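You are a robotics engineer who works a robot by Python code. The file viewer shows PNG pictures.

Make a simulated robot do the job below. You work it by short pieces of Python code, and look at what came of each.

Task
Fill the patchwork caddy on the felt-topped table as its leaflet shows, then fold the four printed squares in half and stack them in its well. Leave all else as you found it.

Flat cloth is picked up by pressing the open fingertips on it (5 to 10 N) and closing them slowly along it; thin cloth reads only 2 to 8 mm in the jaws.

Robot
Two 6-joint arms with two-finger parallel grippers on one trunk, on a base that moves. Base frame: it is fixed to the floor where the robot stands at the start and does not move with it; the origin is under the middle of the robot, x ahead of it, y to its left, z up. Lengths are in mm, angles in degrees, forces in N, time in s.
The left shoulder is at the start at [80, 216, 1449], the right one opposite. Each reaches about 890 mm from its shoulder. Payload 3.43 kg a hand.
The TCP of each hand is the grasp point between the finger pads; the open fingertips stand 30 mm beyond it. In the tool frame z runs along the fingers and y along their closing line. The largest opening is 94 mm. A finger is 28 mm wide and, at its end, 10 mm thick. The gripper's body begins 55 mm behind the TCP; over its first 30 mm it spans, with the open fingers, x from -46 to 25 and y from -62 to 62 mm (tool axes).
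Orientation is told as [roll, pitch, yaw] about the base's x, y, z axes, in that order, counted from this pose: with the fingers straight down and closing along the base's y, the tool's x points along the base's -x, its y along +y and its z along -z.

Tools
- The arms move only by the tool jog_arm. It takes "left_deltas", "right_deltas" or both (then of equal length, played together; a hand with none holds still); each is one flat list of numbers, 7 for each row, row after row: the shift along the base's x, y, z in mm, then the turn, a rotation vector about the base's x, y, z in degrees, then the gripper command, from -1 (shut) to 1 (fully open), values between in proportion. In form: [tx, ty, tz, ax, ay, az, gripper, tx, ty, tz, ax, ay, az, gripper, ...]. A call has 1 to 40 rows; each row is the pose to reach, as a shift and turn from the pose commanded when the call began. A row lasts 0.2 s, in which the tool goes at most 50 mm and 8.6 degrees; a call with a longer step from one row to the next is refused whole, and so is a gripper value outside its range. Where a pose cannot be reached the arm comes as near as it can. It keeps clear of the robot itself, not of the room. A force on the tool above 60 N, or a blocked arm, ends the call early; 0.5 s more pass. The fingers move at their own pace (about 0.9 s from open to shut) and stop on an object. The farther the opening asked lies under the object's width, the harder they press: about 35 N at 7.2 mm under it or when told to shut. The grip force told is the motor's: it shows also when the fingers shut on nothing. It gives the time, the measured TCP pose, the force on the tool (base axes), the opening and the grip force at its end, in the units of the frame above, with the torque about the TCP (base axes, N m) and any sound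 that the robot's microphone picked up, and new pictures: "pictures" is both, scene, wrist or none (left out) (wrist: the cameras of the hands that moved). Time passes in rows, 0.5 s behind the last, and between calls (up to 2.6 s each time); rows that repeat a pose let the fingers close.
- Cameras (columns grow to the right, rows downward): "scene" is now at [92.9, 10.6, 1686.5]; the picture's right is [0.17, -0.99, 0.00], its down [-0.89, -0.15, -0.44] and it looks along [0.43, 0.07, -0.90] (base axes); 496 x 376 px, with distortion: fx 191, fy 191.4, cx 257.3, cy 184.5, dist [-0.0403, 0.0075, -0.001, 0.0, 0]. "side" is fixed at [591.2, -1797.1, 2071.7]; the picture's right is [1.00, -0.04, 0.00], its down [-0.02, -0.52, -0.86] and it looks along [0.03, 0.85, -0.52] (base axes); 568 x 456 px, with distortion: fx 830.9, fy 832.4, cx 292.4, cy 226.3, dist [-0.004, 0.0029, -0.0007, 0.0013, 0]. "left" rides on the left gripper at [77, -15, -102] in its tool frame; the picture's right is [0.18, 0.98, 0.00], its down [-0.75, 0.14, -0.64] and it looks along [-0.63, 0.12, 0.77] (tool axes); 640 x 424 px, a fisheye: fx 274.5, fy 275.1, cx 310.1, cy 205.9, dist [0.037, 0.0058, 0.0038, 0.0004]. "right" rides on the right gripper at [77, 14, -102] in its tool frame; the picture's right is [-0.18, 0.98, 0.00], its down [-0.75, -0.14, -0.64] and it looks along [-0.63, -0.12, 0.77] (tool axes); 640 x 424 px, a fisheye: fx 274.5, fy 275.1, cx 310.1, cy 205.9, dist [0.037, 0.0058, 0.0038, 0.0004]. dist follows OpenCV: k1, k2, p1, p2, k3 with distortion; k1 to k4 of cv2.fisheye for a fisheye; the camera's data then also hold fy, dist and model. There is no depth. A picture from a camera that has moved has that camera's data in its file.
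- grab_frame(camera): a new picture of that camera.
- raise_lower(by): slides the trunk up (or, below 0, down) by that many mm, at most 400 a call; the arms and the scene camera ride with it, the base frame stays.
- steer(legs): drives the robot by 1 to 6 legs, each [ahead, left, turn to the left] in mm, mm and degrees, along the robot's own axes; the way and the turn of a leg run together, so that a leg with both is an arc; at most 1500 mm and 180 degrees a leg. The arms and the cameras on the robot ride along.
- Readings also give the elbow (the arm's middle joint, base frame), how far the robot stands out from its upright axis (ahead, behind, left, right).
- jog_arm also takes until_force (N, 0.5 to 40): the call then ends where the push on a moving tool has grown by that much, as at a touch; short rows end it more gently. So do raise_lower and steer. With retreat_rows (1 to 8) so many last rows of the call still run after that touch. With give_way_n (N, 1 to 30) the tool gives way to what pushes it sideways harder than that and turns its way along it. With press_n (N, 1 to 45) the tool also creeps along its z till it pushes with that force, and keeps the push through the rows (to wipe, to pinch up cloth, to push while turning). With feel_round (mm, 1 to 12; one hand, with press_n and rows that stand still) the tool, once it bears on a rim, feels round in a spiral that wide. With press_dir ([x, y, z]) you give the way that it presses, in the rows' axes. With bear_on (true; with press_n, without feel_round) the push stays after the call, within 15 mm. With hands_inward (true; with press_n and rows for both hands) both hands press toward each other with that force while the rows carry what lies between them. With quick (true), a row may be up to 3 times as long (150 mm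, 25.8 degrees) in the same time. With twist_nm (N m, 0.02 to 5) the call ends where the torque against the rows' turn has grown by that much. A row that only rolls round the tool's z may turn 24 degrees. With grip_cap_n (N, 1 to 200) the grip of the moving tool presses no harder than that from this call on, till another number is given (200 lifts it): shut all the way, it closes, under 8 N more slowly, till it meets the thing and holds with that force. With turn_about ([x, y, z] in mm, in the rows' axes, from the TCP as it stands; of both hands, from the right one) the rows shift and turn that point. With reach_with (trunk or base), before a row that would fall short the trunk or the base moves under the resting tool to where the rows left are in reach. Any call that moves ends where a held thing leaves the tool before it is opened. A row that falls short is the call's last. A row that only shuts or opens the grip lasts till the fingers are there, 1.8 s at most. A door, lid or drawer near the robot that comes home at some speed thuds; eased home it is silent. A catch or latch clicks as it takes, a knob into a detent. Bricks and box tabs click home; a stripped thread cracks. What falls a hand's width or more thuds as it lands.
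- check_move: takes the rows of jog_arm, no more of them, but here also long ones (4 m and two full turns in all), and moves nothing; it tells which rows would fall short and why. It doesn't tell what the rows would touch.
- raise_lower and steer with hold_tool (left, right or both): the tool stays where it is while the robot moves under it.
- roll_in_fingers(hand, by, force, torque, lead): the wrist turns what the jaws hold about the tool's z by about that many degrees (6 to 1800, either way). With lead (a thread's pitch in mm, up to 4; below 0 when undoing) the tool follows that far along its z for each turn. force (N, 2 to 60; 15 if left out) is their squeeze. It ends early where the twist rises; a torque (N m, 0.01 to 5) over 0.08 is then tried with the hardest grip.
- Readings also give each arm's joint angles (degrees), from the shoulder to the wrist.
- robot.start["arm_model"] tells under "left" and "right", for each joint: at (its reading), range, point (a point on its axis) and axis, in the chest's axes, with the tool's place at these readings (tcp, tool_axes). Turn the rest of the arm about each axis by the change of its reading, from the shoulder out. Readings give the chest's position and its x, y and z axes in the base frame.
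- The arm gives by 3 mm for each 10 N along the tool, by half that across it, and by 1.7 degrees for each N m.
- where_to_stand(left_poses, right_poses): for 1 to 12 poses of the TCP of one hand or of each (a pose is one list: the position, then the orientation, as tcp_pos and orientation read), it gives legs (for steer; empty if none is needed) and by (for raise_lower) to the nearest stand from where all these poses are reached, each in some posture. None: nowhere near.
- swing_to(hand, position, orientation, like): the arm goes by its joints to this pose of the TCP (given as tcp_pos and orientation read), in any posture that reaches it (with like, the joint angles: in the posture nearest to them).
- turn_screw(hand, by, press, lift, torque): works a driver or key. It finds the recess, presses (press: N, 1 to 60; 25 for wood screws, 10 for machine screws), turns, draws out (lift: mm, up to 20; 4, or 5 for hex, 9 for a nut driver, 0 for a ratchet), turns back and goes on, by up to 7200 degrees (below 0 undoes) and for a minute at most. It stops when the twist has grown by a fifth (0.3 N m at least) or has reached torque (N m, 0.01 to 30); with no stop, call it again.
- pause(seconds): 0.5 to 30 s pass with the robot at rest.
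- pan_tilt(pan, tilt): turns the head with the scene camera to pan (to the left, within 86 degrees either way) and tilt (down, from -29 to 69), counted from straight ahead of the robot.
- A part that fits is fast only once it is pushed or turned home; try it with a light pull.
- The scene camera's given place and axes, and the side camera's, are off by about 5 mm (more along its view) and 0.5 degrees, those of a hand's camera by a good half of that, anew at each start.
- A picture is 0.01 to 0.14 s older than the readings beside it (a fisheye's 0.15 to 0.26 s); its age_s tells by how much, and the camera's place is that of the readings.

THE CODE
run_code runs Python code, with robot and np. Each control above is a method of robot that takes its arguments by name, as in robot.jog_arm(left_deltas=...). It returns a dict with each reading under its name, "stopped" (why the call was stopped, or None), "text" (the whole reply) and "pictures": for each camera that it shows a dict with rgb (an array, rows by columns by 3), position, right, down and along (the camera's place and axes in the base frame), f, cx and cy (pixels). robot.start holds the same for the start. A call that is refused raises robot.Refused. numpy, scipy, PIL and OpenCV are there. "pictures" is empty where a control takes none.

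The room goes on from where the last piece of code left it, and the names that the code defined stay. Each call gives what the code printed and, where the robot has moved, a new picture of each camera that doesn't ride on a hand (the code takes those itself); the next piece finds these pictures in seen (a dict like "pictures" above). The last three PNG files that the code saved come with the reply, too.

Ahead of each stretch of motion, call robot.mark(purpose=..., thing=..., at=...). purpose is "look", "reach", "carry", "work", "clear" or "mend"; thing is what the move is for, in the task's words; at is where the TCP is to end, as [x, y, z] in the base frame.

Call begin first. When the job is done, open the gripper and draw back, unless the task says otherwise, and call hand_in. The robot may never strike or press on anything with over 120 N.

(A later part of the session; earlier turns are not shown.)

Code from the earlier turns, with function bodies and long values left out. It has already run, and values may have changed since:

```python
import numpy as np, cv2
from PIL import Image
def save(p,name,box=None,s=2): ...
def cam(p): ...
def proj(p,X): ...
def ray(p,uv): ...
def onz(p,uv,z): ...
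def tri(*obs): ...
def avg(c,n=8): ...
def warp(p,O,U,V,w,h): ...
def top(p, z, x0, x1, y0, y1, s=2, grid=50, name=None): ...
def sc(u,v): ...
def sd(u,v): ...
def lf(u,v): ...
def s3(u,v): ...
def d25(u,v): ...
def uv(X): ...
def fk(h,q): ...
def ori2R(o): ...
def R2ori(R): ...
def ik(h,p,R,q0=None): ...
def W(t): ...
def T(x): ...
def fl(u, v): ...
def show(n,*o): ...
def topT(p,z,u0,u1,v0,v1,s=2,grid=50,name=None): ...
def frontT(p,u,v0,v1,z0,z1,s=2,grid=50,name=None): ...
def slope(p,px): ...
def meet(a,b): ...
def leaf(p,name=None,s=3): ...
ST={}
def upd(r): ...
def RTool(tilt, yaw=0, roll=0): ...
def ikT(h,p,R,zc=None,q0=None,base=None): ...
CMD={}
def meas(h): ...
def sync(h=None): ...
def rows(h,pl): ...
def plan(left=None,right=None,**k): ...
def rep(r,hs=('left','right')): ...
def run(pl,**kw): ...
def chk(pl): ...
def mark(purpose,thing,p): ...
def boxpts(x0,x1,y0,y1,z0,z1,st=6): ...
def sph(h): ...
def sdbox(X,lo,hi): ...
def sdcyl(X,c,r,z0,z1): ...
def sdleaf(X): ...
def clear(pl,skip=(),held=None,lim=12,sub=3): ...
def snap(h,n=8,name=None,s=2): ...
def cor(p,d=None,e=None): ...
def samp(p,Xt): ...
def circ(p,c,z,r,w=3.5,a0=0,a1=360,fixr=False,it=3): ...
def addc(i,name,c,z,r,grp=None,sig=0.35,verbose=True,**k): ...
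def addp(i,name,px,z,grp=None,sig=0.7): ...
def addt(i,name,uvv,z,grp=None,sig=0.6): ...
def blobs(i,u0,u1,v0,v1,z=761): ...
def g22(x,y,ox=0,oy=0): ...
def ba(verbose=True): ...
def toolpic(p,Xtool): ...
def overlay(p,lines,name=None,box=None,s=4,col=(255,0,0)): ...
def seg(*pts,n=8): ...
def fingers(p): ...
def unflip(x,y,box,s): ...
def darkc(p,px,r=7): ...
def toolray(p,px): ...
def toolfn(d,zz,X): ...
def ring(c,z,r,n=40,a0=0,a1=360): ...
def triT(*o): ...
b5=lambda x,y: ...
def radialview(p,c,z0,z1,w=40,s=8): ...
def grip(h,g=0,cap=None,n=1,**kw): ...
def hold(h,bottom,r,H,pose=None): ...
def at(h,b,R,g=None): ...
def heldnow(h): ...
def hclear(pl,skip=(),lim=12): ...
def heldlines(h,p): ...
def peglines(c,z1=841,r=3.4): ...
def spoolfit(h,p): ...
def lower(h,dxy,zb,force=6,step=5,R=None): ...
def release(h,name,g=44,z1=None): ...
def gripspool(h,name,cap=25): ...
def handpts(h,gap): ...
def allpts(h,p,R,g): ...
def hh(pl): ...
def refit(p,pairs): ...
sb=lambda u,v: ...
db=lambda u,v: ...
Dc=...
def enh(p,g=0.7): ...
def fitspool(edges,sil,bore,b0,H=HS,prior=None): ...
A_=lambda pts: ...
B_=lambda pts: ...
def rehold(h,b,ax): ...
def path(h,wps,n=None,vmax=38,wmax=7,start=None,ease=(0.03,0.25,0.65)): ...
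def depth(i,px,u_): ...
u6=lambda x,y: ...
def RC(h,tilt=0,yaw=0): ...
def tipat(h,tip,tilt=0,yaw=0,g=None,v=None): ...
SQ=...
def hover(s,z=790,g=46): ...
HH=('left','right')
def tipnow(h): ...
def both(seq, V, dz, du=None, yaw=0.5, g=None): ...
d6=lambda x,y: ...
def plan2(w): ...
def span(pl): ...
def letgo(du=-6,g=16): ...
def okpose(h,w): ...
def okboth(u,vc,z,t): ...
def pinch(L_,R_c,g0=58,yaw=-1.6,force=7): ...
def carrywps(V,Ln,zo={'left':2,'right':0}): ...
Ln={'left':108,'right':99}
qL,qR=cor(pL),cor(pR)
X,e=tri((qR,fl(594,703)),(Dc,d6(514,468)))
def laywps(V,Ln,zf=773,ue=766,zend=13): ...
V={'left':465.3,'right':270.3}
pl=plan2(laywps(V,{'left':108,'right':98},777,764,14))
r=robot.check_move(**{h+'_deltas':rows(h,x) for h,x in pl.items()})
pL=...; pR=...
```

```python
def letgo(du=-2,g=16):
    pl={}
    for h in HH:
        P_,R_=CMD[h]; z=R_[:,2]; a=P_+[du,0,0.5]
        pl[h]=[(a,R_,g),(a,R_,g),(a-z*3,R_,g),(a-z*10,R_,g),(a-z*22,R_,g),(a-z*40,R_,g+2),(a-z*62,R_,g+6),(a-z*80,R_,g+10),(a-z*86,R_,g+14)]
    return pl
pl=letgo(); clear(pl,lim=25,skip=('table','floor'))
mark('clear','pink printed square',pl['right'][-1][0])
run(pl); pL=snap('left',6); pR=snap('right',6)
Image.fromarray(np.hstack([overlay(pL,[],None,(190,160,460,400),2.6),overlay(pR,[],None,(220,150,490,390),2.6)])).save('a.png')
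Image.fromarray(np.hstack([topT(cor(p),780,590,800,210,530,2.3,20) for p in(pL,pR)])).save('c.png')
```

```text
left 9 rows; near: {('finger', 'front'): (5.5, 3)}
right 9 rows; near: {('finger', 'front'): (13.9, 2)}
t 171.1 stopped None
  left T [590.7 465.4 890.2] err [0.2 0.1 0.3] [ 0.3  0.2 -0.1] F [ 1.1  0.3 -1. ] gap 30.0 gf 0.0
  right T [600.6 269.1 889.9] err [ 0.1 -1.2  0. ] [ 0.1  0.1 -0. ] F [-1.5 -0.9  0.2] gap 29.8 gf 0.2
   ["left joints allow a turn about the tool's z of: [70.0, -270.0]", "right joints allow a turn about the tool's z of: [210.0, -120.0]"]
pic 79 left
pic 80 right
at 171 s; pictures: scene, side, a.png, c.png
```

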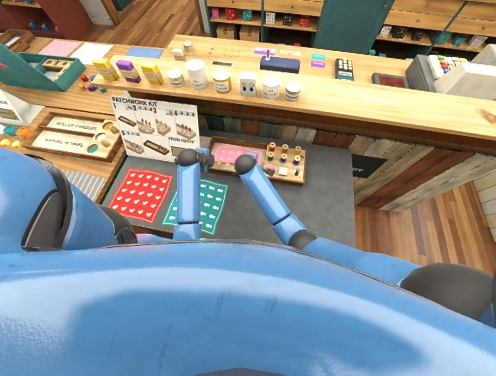

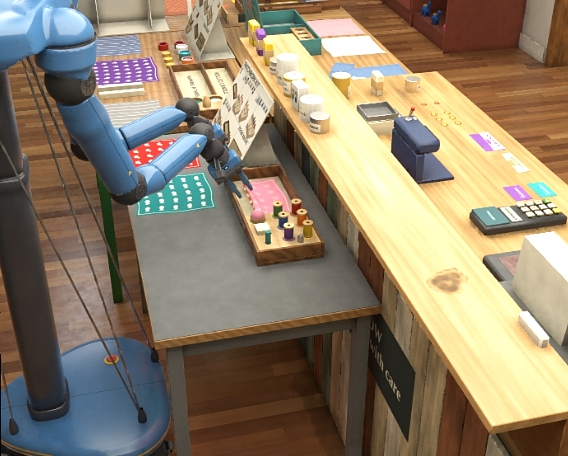

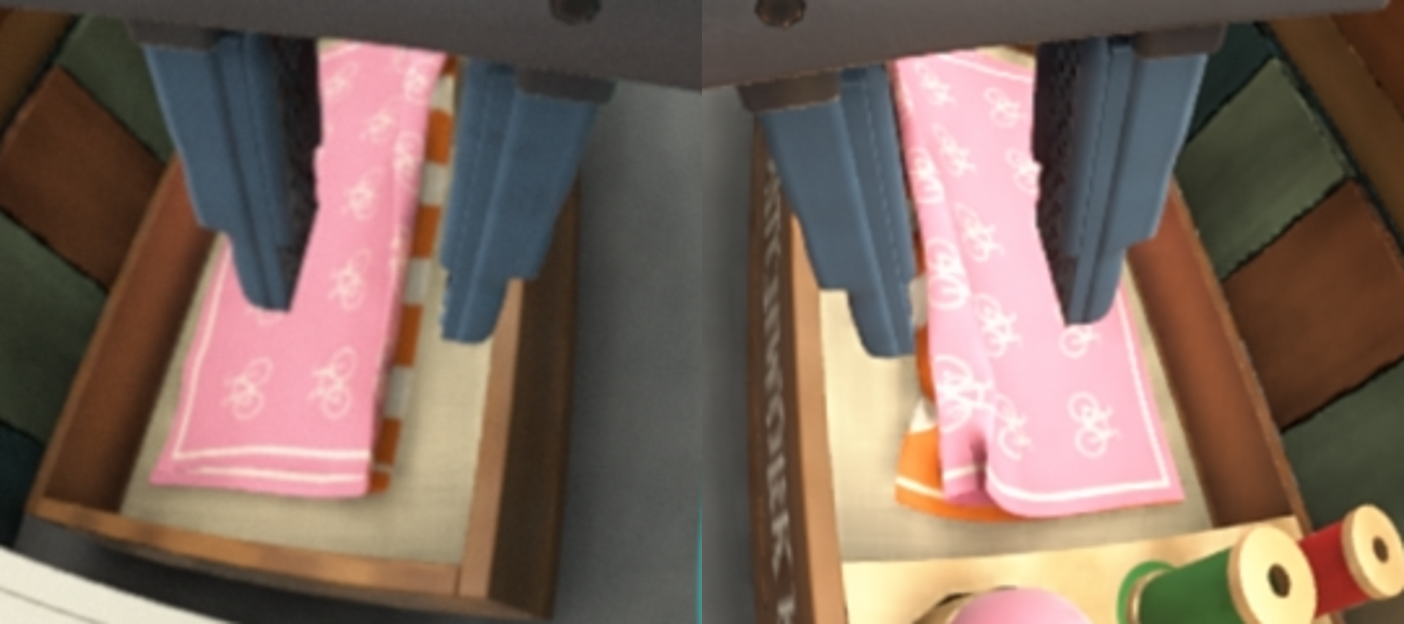

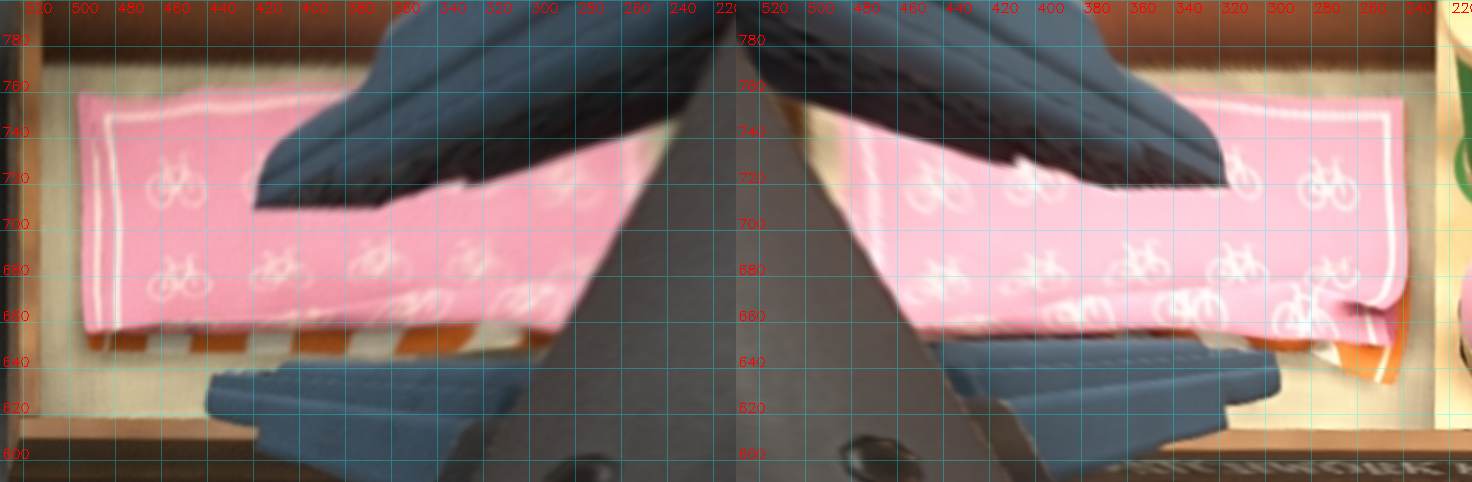

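```python
pL=snap('left',12); pR=snap('right',12); Dn=avg('side',8)
save(Dn,'a.png',(230,165,300,225),16)
overlay(pL,[],'b.png',(235,165,385,365),6); overlay(pR,[],'c.png',(280,160,420,360),6);
```

```text
pic 81 left
pic 82 right
at 171 s; pictures: a.png, b.png, c.png
```

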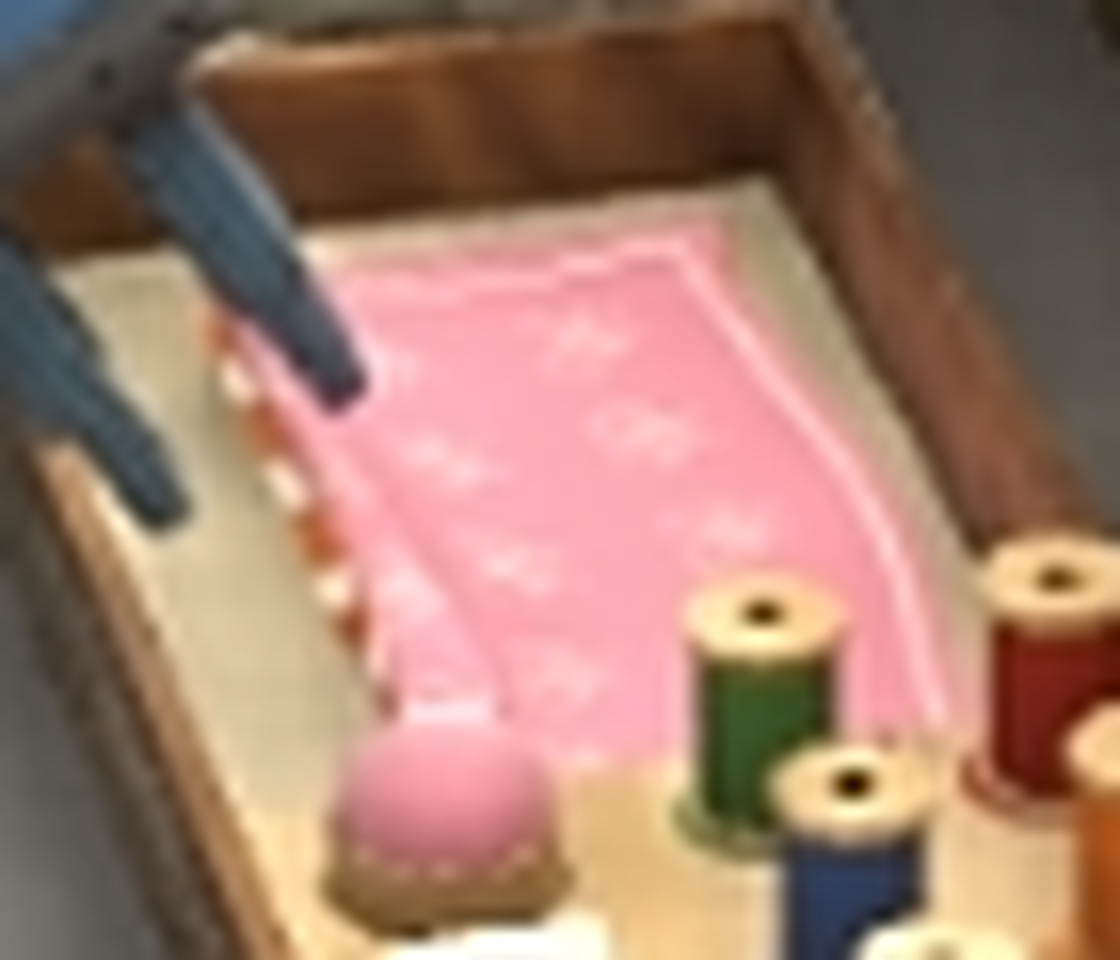

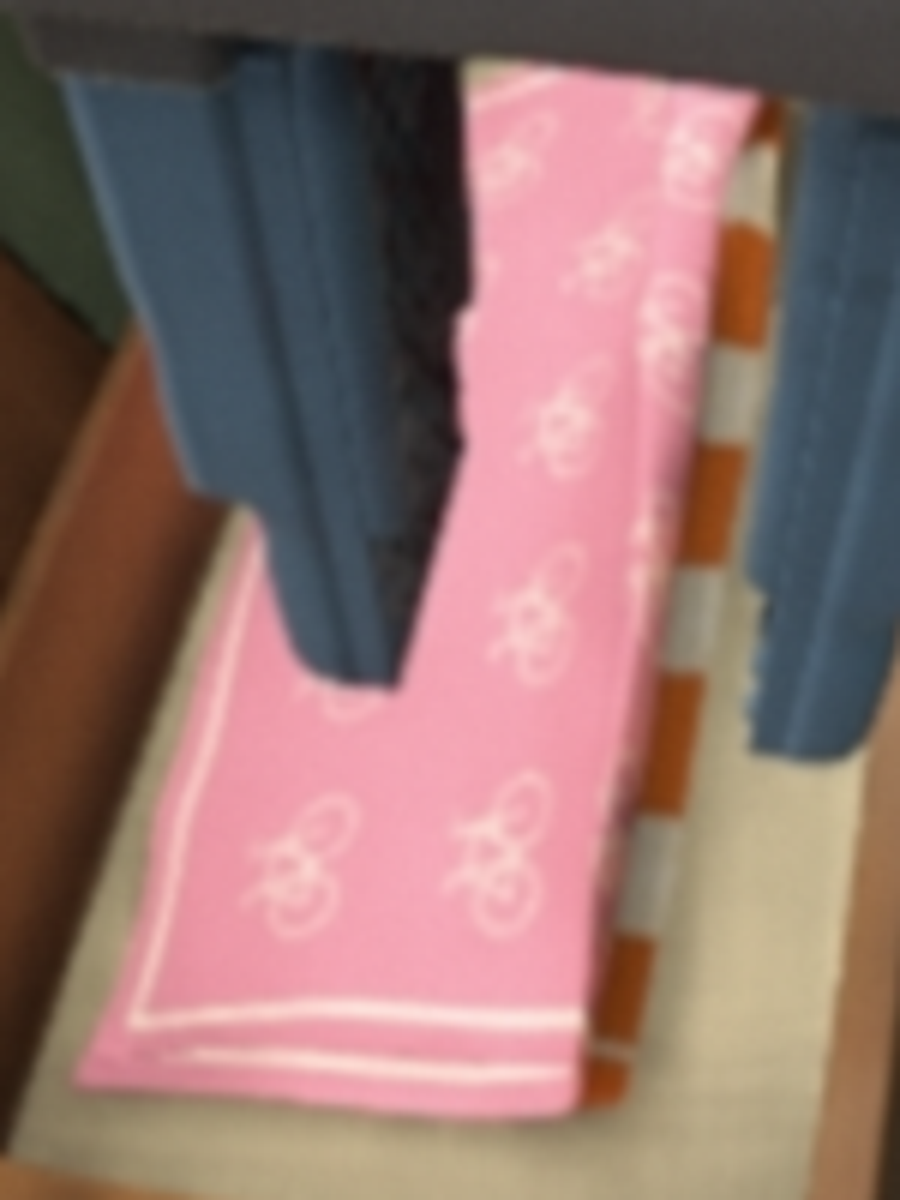

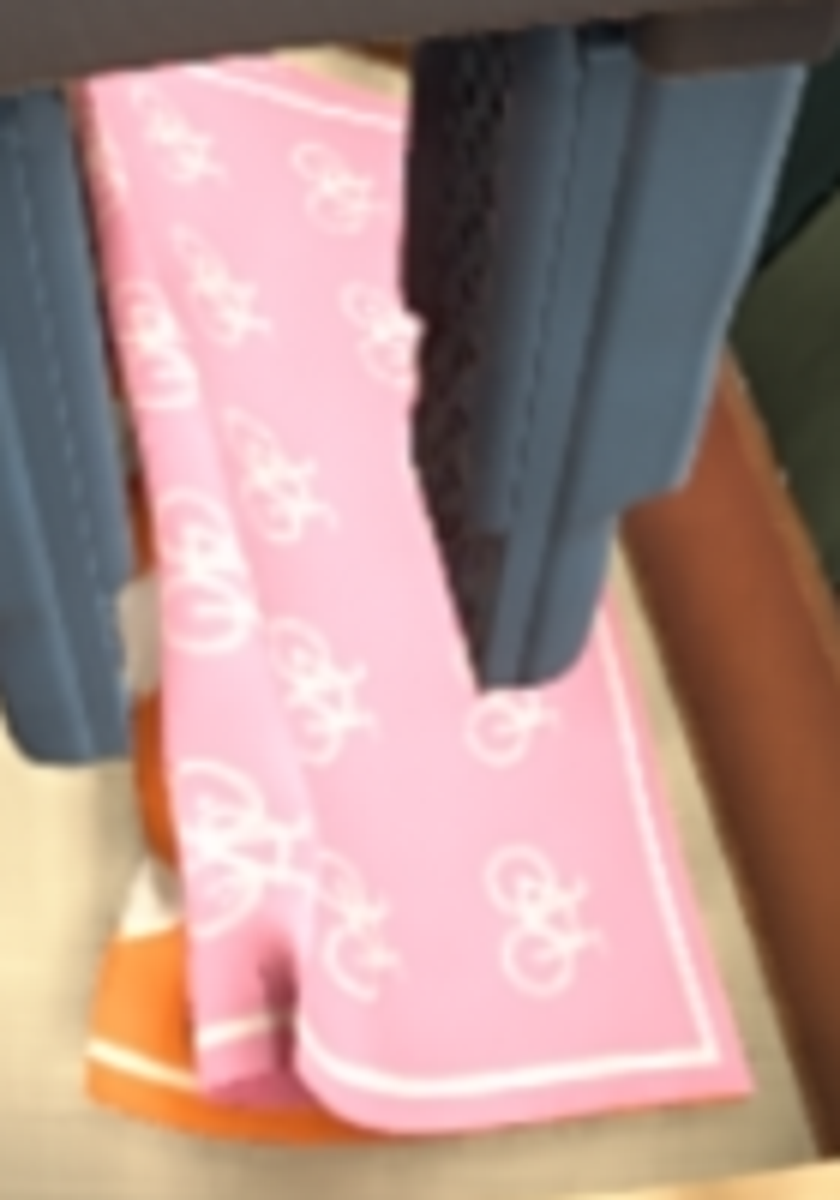

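```python
a_=lambda x,y: unflip(x,y,(235,165),6); b_=lambda x,y: unflip(x,y,(280,160),6)
for n,l,r_ in [('mid c3',(668,335),(155,345)),('mid c4',(690,150),(205,570)),('row2 c1',(500,860),(175,135)),('row2 c2',(535,615),(220,285)),('row2 c3',(565,420),(280,475)),('row2 c4',(605,250),(320,690)),('row1 c1',(300,868),(335,188)),('row1 c5',(515,155),(535,920))]:
    print(n,triT((81,a_(*l)),(82,b_(*r_))))
print('orange before:')
for n,l,r_ in [('row2 c3',(672,470),(670,483)),('row2 c2',(665,538),(648,420)),('row2 c1',(653,622),(632,370)),('row2 c4',(685,412),(690,553))]:
    print(n,triT((69,fl(*l)),(70,fl(*r_))))
```

```text
mid c3 (array([654.4, 365.8, 795.5]), [0.9, 0.9])
mid c4 (array([656.3, 320.7, 796.7]), [1.4, 1.4])
row2 c1 (array([682.1, 450.9, 774.5]), [0.4, 0.4])
row2 c2 (array([684.7, 405.7, 776.5]), [0.7, 0.7])
row2 c3 (array([690. , 360.9, 775.2]), [0.4, 0.4])
row2 c4 (array([689.9, 316.3, 774.6]), [1.1, 1.1])
row1 c1 (array([725.1, 451.4, 773.9]), [0.8, 0.8])
row1 c5 (array([723.8, 275.1, 774.7]), [0.8, 0.8])
orange before:
row2 c3 (array([692. , 360.1, 772.2]), [0.4, 0.4])
row2 c2 (array([686.3, 405. , 772.7]), [0.3, 0.3])
row2 c1 (array([684. , 450. , 770.9]), [0.2, 0.2])
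row2 c4 (array([692.8, 315.6, 772.5]), [0.3, 0.3])
at 171 s; pictures: none, as the robot has not moved
```

```python
sync()
dv=390
w={h:[tipat(h,(535,tipnow(h)[1]+8,868),23,0,42,30),tipat(h,(SQ['red'][h[0].upper()][0],SQ['red'][h[0].upper()][1]-dv,800),0,-1.6,58.5,32)] for h in HH}
pl=plan2(w); clear(pl,lim=25); hh(pl)
r=robot.check_move(**{h+'_deltas':rows(h,x) for h,x in pl.items()}); print(r['text'])
if 'every row' in r['text']:
    mark('reach','red printed square',(419.5,694.5,791))
    run(pl)
    r=upd(robot.steer(legs=[[0,dv,0]])); sync(); rep(r); print(T(ST['chest position']),ST['robot x, y, heading'])
    pL=snap('left',6); pR=snap('right',6)
    Image.fromarray(np.hstack([topT(cor(p),761.5,270,570,640,950,2.3,25) for p in(pL,pR)])).save('c.png')
    save(avg('side',6),'a.png',(200,150,330,280),8); save(avg('scene',6),'b.png',(270,135,390,205),9)
```

```text
left 10 rows; near: {}
right 10 rows; near: {}
hand-hand (np.float64(104.1), 9)
every row is in reach
t 173.3 stopped None
  left T [424.5 500.5 829.9] err [-0.   0.  -0.1] [-0.1 -0.5 -0.1] F [ 1.3 -0.2  1.8] gap 58.0 gf 0.1
  right T [419.8 305.  829.5] err [ 0.3  0.5 -0.5] [-0.1 -0.3 -0.1] F [-2.   2.3  0.3] gap 57.8 gf 0.1
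   ["left joints allow a turn about the tool's z of: [50.0, -280.0]", "right joints allow a turn about the tool's z of: [200.0, -130.0]"]
t 176.3 stopped None
  left T [420.3 894.6 830.2] err [0. 0. 0.] [0. 0. 0.] F [0.5 0.3 0.6] gap 58.0 gf 0.0
  right T [416.9 698.8 830.2] err [0. 0. 0.] [0. 0. 0.] F [-0.3  0.5  0.4] gap 57.8 gf 0.1
[  73.   562.6 1382.5] [-54.9, 567.1, 13.4]
pic 83 left
pic 84 right
at 176 s; pictures: scene, side, c.png, a.png, b.png
```

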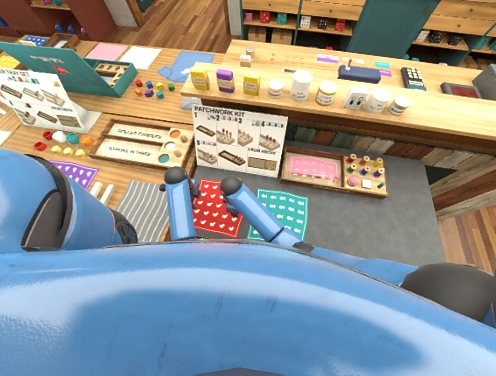

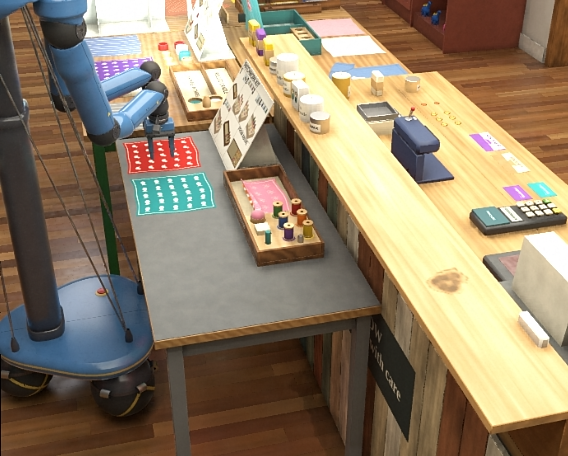

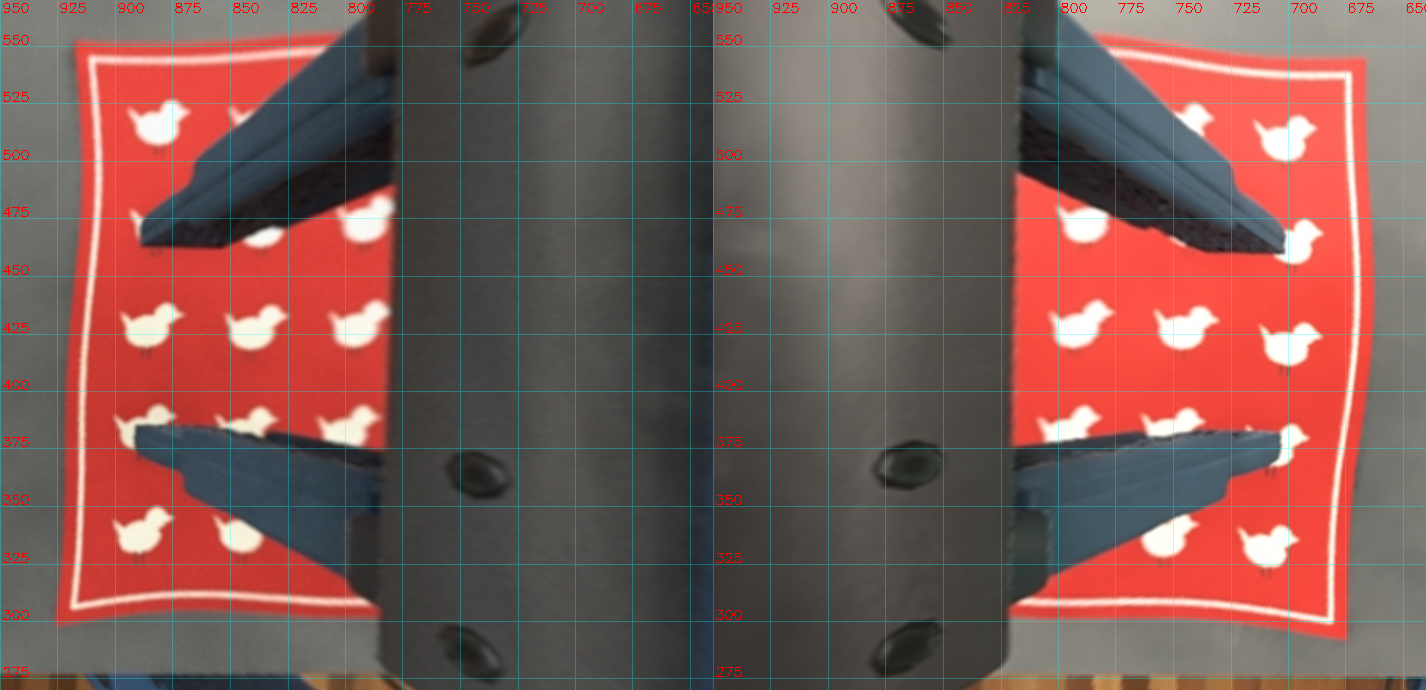

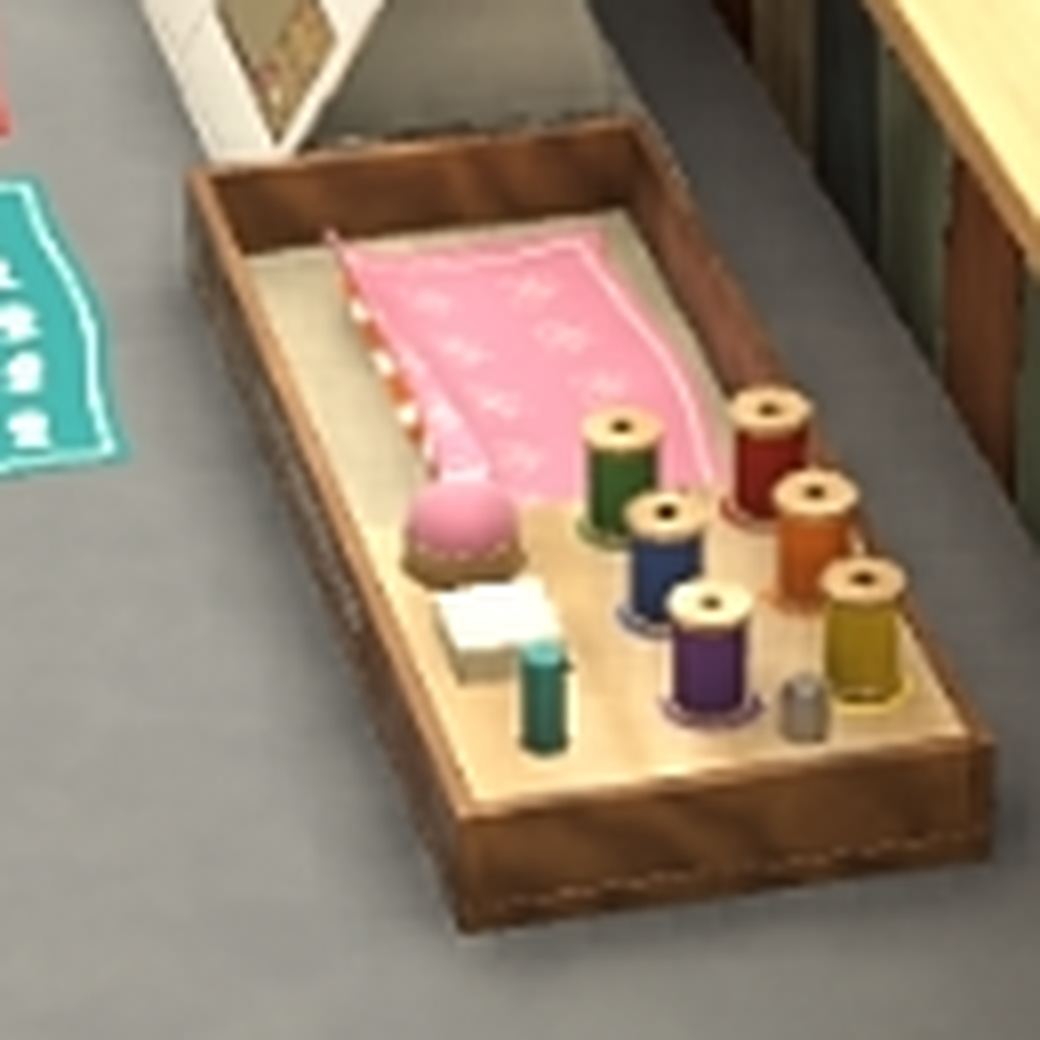

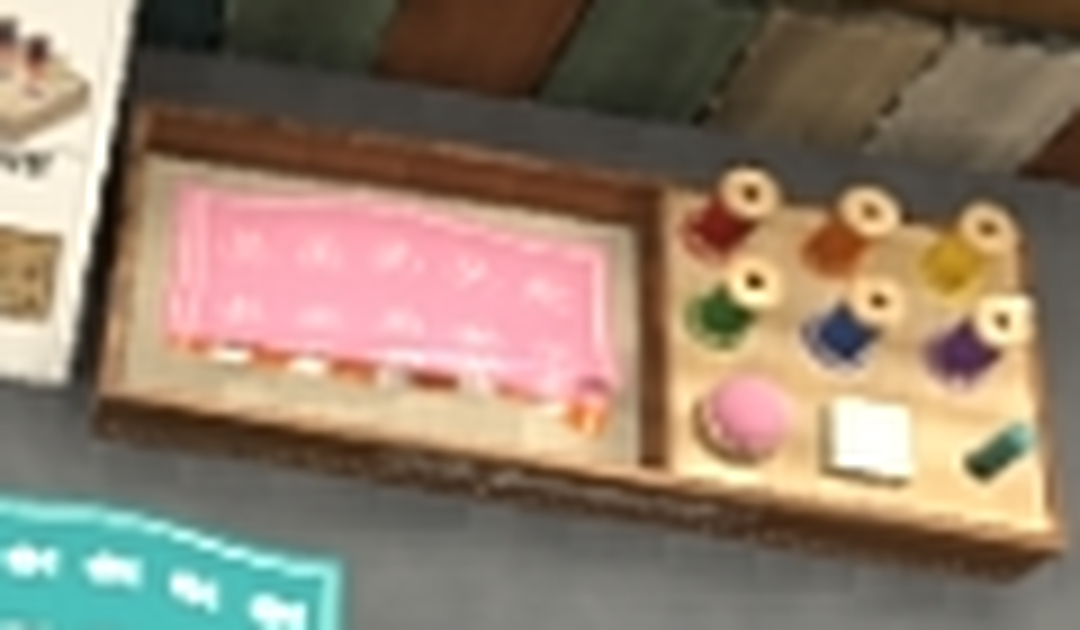

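```python
mark('work','red printed square',(423,792,791))
pinch((425.8,889.8),(419.5,694.5))
pL=snap('left',6); pR=snap('right',6)
Image.fromarray(np.hstack([topT(cor(p),761.5,270,570,640,950,2.3,25) for p in(pL,pR)])).save('c.png')
Image.fromarray(np.hstack([overlay(pL,[],None,(270,230,390,340),6),overlay(pR,[],None,(270,220,390,330),6)])).save('a.png')
```

```text
t 177.6 stopped None
  left T [426.1 890.9 793.3] err [ 0.3  1.1 -0.2] [-0.1  0.   0.2] F [-1.2  1.   2.2] gap 58.0 gf 0.1
  right T [419.4 695.8 793. ] err [-0.1  1.3 -0.5] [-0.2  0.2  0.2] F [-3.  -0.1  2.2] gap 57.8 gf 0.0
   ["left joints allow a turn about the tool's z of: [50.0, -280.0]", "right joints allow a turn about the tool's z of: [200.0, -130.0]"]
t 180.9 stopped None
  left T [425.2 890.9 791.2] err [0. 0. 0.] [0. 0. 0.] F [-0.6  1.4  6.7] gap 1.8 gf 35.5
  right T [418.4 696.  791.3] err [0. 0. 0.] [0. 0. 0.] F [-4.4  0.2  7.9] gap 2.0 gf 35.1
   ["left joints allow a turn about the tool's z of: [50.0, -280.0]", "right joints allow a turn about the tool's z of: [200.0, -130.0]"]
pic 85 left
pic 86 right
at 181 s; pictures: scene, side, c.png, a.png
```

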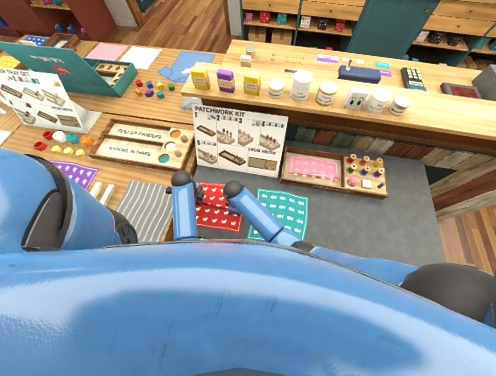

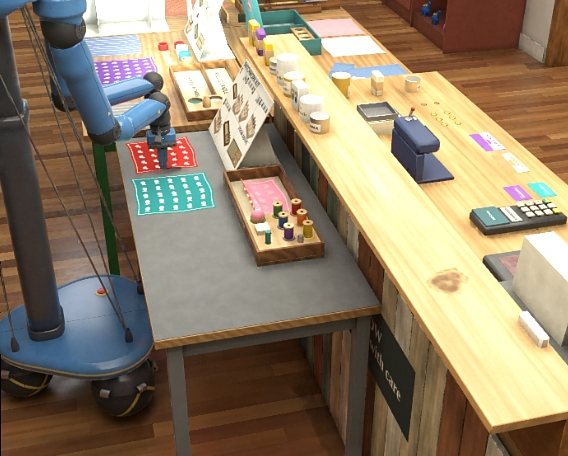

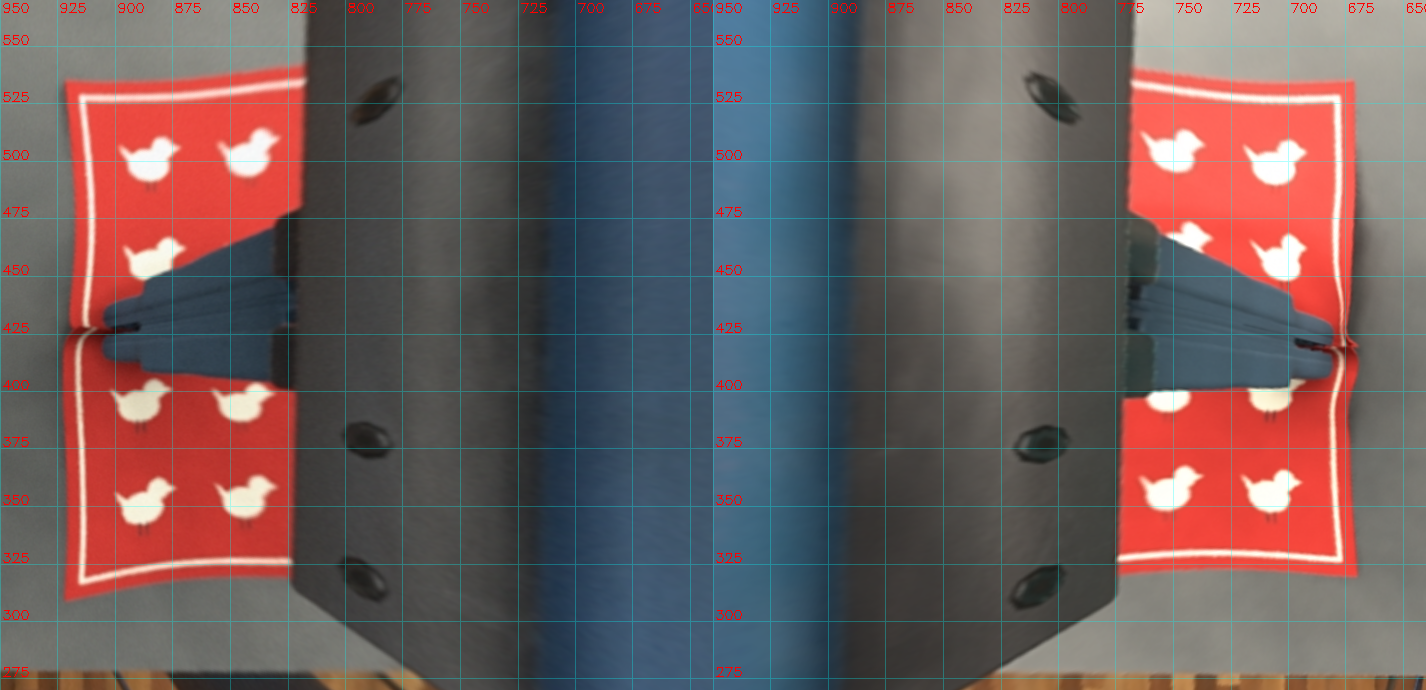

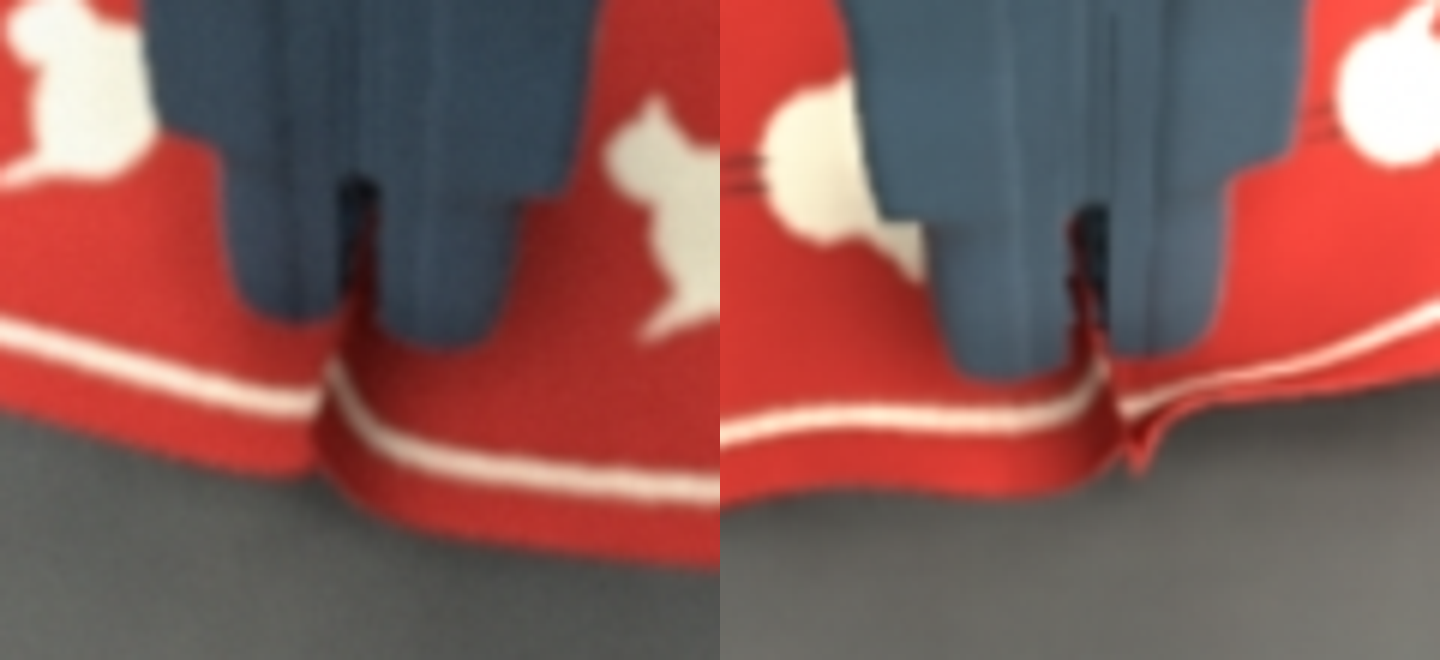

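```python
def carrywps(V,Ln,zo=3):
    t0={h:tipnow(h) for h in HH}; w={}
    for h in HH:
        L=Ln[h]; a=t0[h]; dv=V[h]-a[1]; z=zo
        w[h]=[tipat(h,a+[0,0,45],0,-1.6,0,22),tipat(h,a+[8,0.03*dv,L+26+z],4,-1.2,0,28),tipat(h,(470,a[1]+0.5*dv,817+L+z),10,-0.3,0,36),
              tipat(h,(525,a[1]+0.93*dv,828+L+z),17,0.3,0,36),tipat(h,(575,V[h],830+L+z),21,0.5,0,24)]
    return w
V={'left':462.6,'right':268.0}; Ln={'left':111,'right':109}
pl=plan2(carrywps(V,Ln)); clear(pl,lim=40,skip=('table',)); span(pl)
r=robot.check_move(**{h+'_deltas':rows(h,x) for h,x in pl.items()}); print(r['text'])
if 'every row' in r['text']:
    mark('work','red printed square',(565,365,968))
    run(pl); pL=snap('left',6); pR=snap('right',6); save(avg('side',4),'c.png',(150,130,330,280),6)
    Image.fromarray(np.hstack([overlay(pL,[],None,(190,160,460,410),2.6),overlay(pR,[],None,(220,150,490,400),2.6)])).save('a.png')
```

```text
left 22 rows; near: {}
right 22 rows; near: {}
span [195.1 195.1 195.1 195.1 195.1 195.1 195.1 195.  194.9 194.9 194.8 194.8
 194.8 194.7 194.7 194.7 194.6 194.6 194.6 194.6 194.6 194.6]
every row is in reach
t 185.5 stopped None
  left T [564.9 462.7 970.1] err [ 0.6  0.1 -1.9] [ 0.2  0.2 -0.3] F [-1.8  1.5  0.1] gap 1.8 gf 35.1
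  right T [564.6 267.9 968.2] err [ 0.4 -0.1 -1.8] [-0.1 -0.2  0. ] F [-4.5  0.7  1. ] gap 2.0 gf 34.2
   ["left joints allow a turn about the tool's z of: [120.0, -220.0]", "right joints allow a turn about the tool's z of: [270.0, -70.0]"]
pic 87 left
pic 88 right
at 187 s; pictures: scene, side, c.png, a.png
```

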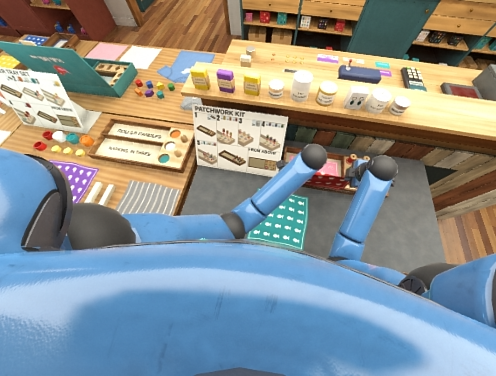

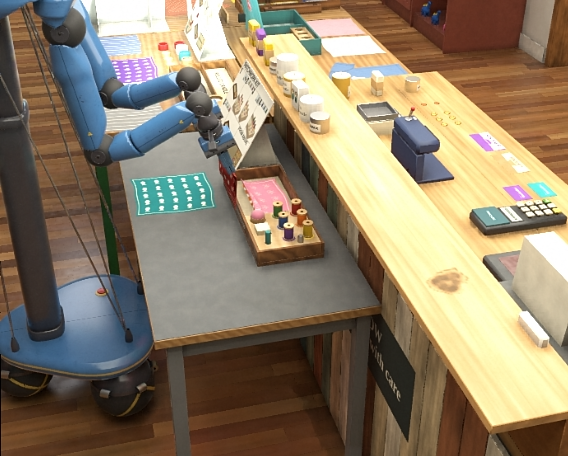

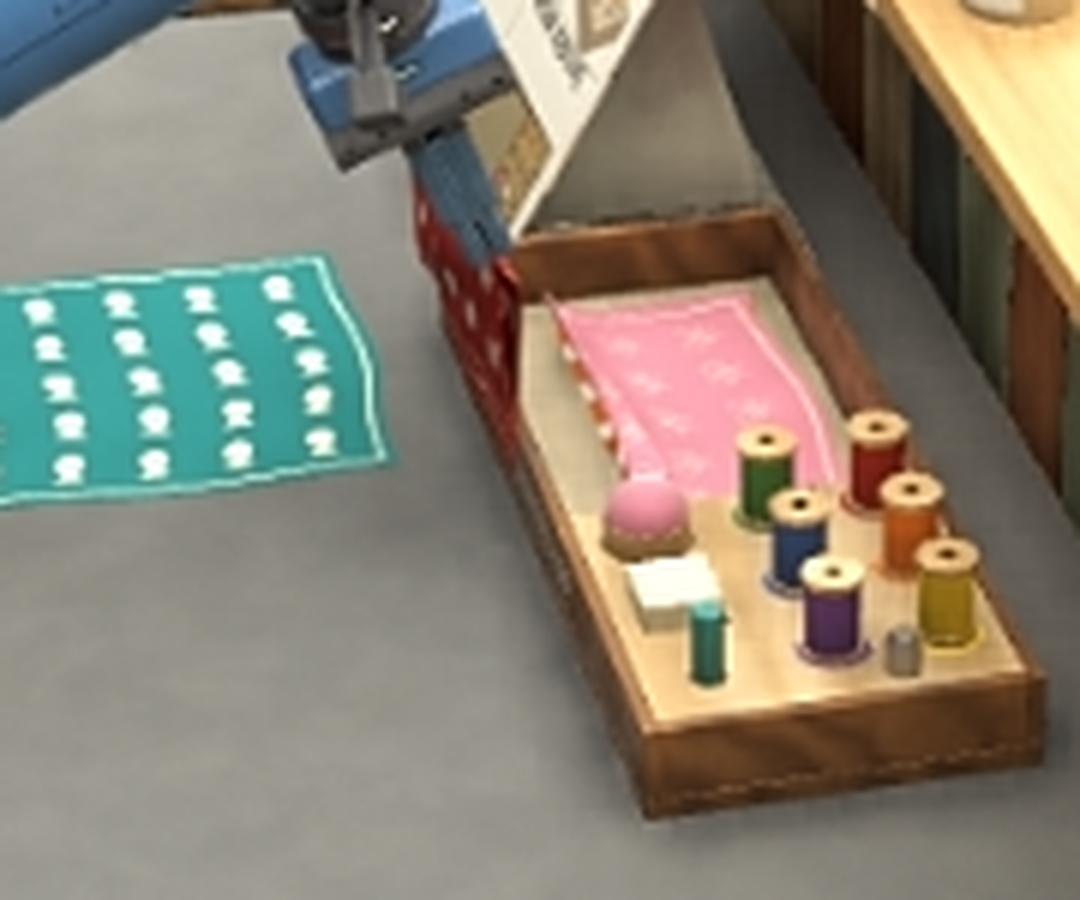

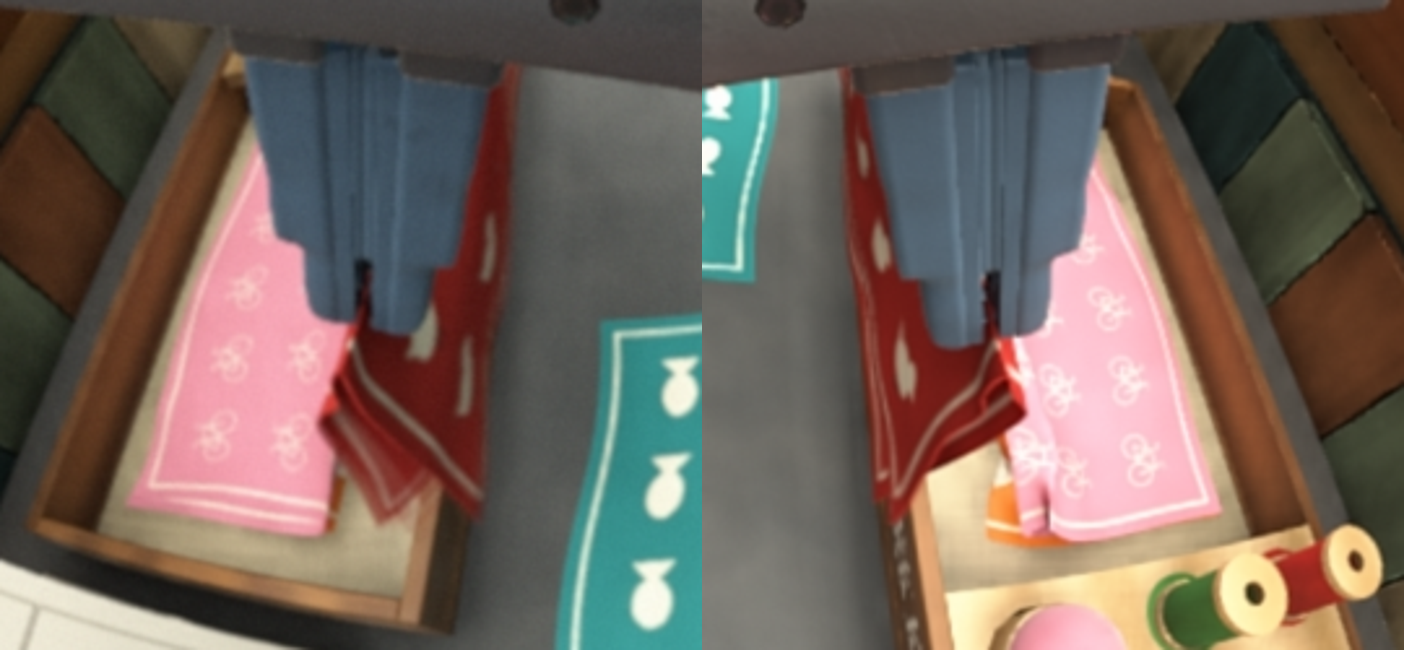

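```python
pL=snap('left',6); pR=snap('right',6)
Image.fromarray(np.hstack([overlay(pL,[],None,(190,160,460,410),2.6),overlay(pR,[],None,(220,150,490,400),2.6)])).save('a.png')
def laywps(V,Ln,zf=773,ue=766,zend=13,tend=32):
    w={}
    for h in HH:
        L=Ln[h]; k=L/100.
        seq=[(650,812+L+18,26,30),(735,zf+L+24,33,26),(ue,zf+L+6,34,16),(ue-16*k,zf+95*k,35,14),(ue-43*k,zf+74*k,(35+tend)/2,16),(ue-73*k,zf+44*k+0.3*(zend-13),tend,16),(ue-100*k-2,zf+zend,tend,14)]
        w[h]=[tipat(h,(u,V[h],z),t,0.5,0,v) for u,z,t,v in seq]
    return w
sync()
pl=plan2(laywps(V,{'left':110,'right':106},777,769,20,40)); clear(pl,lim=25); span(pl)
r=robot.check_move(**{h+'_deltas':rows(h,x) for h,x in pl.items()}); print(r['text'])
```

```text
pic 89 left
pic 90 right
left 21 rows; near: {('finger', 'front'): (14.5, 20), ('finger', 'floor'): (17.2, 20)}
right 21 rows; near: {('finger', 'floor'): (17.2, 20), ('finger', 'front'): (17.6, 20)}
span [194.8 194.7 194.6 194.7 194.6 194.6 194.6 194.6 194.6 194.6 194.6 194.6
 194.6 194.6 194.6 194.6 194.6 194.6 194.6 194.6 194.6]
every row is in reach
at 188 s; pictures: scene, side, a.png
```

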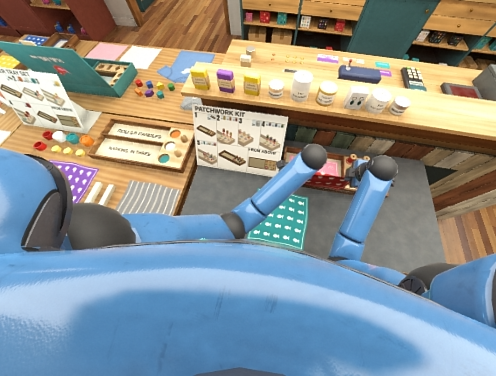

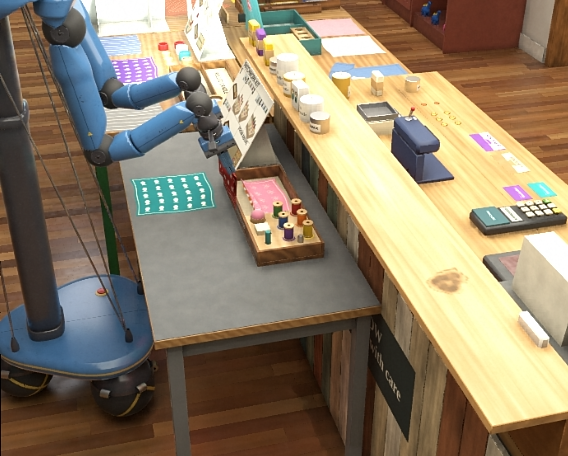

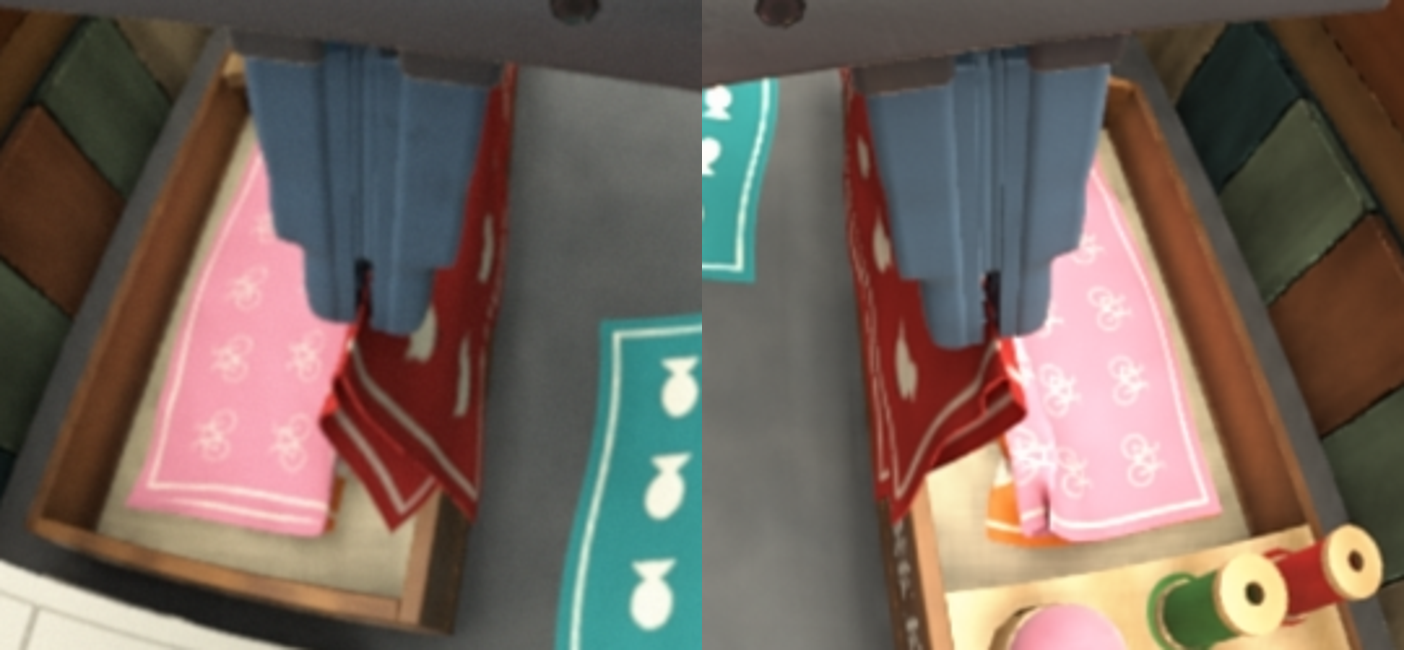

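```python
pl=plan2(laywps(V,{'left':110,'right':106},777,767,20,40)); clear(pl,lim=25)
mark('carry','red printed square',(638,365,820))
run(pl); pL=snap('left',6); pR=snap('right',6)
Image.fromarray(np.hstack([overlay(pL,[],None,(190,160,460,370),2.6),overlay(pR,[],None,(220,150,490,360),2.6)])).save('a.png')
Image.fromarray(np.hstack([topT(cor(p),779,590,800,210,530,2.3,20) for p in(pL,pR)])).save('c.png')
```

```text
left 21 rows; near: {('finger', 'front'): (13.1, 20), ('finger', 'floor'): (17.2, 20)}
right 21 rows; near: {('finger', 'front'): (16.1, 20), ('finger', 'floor'): (17.2, 20)}
t 192.5 stopped None
  left T [636.  462.3 819.7] err [ 0.3 -0.3 -0.3] [-0.1  0.3 -0.1] F [0.1 0.5 2.6] gap 1.8 gf 34.9
  right T [640.5 267.7 819.9] err [ 0.8 -0.3 -0.1] [0.4 0.1 0.1] F [-2.  -1.3  0.9] gap 2.0 gf 34.5
   ["left joints allow a turn about the tool's z of: [130.0, -200.0]", "right joints allow a turn about the tool's z of: [280.0, -60.0]"]
pic 91 left
pic 92 right
at 192 s; pictures: scene, side, a.png, c.png
```

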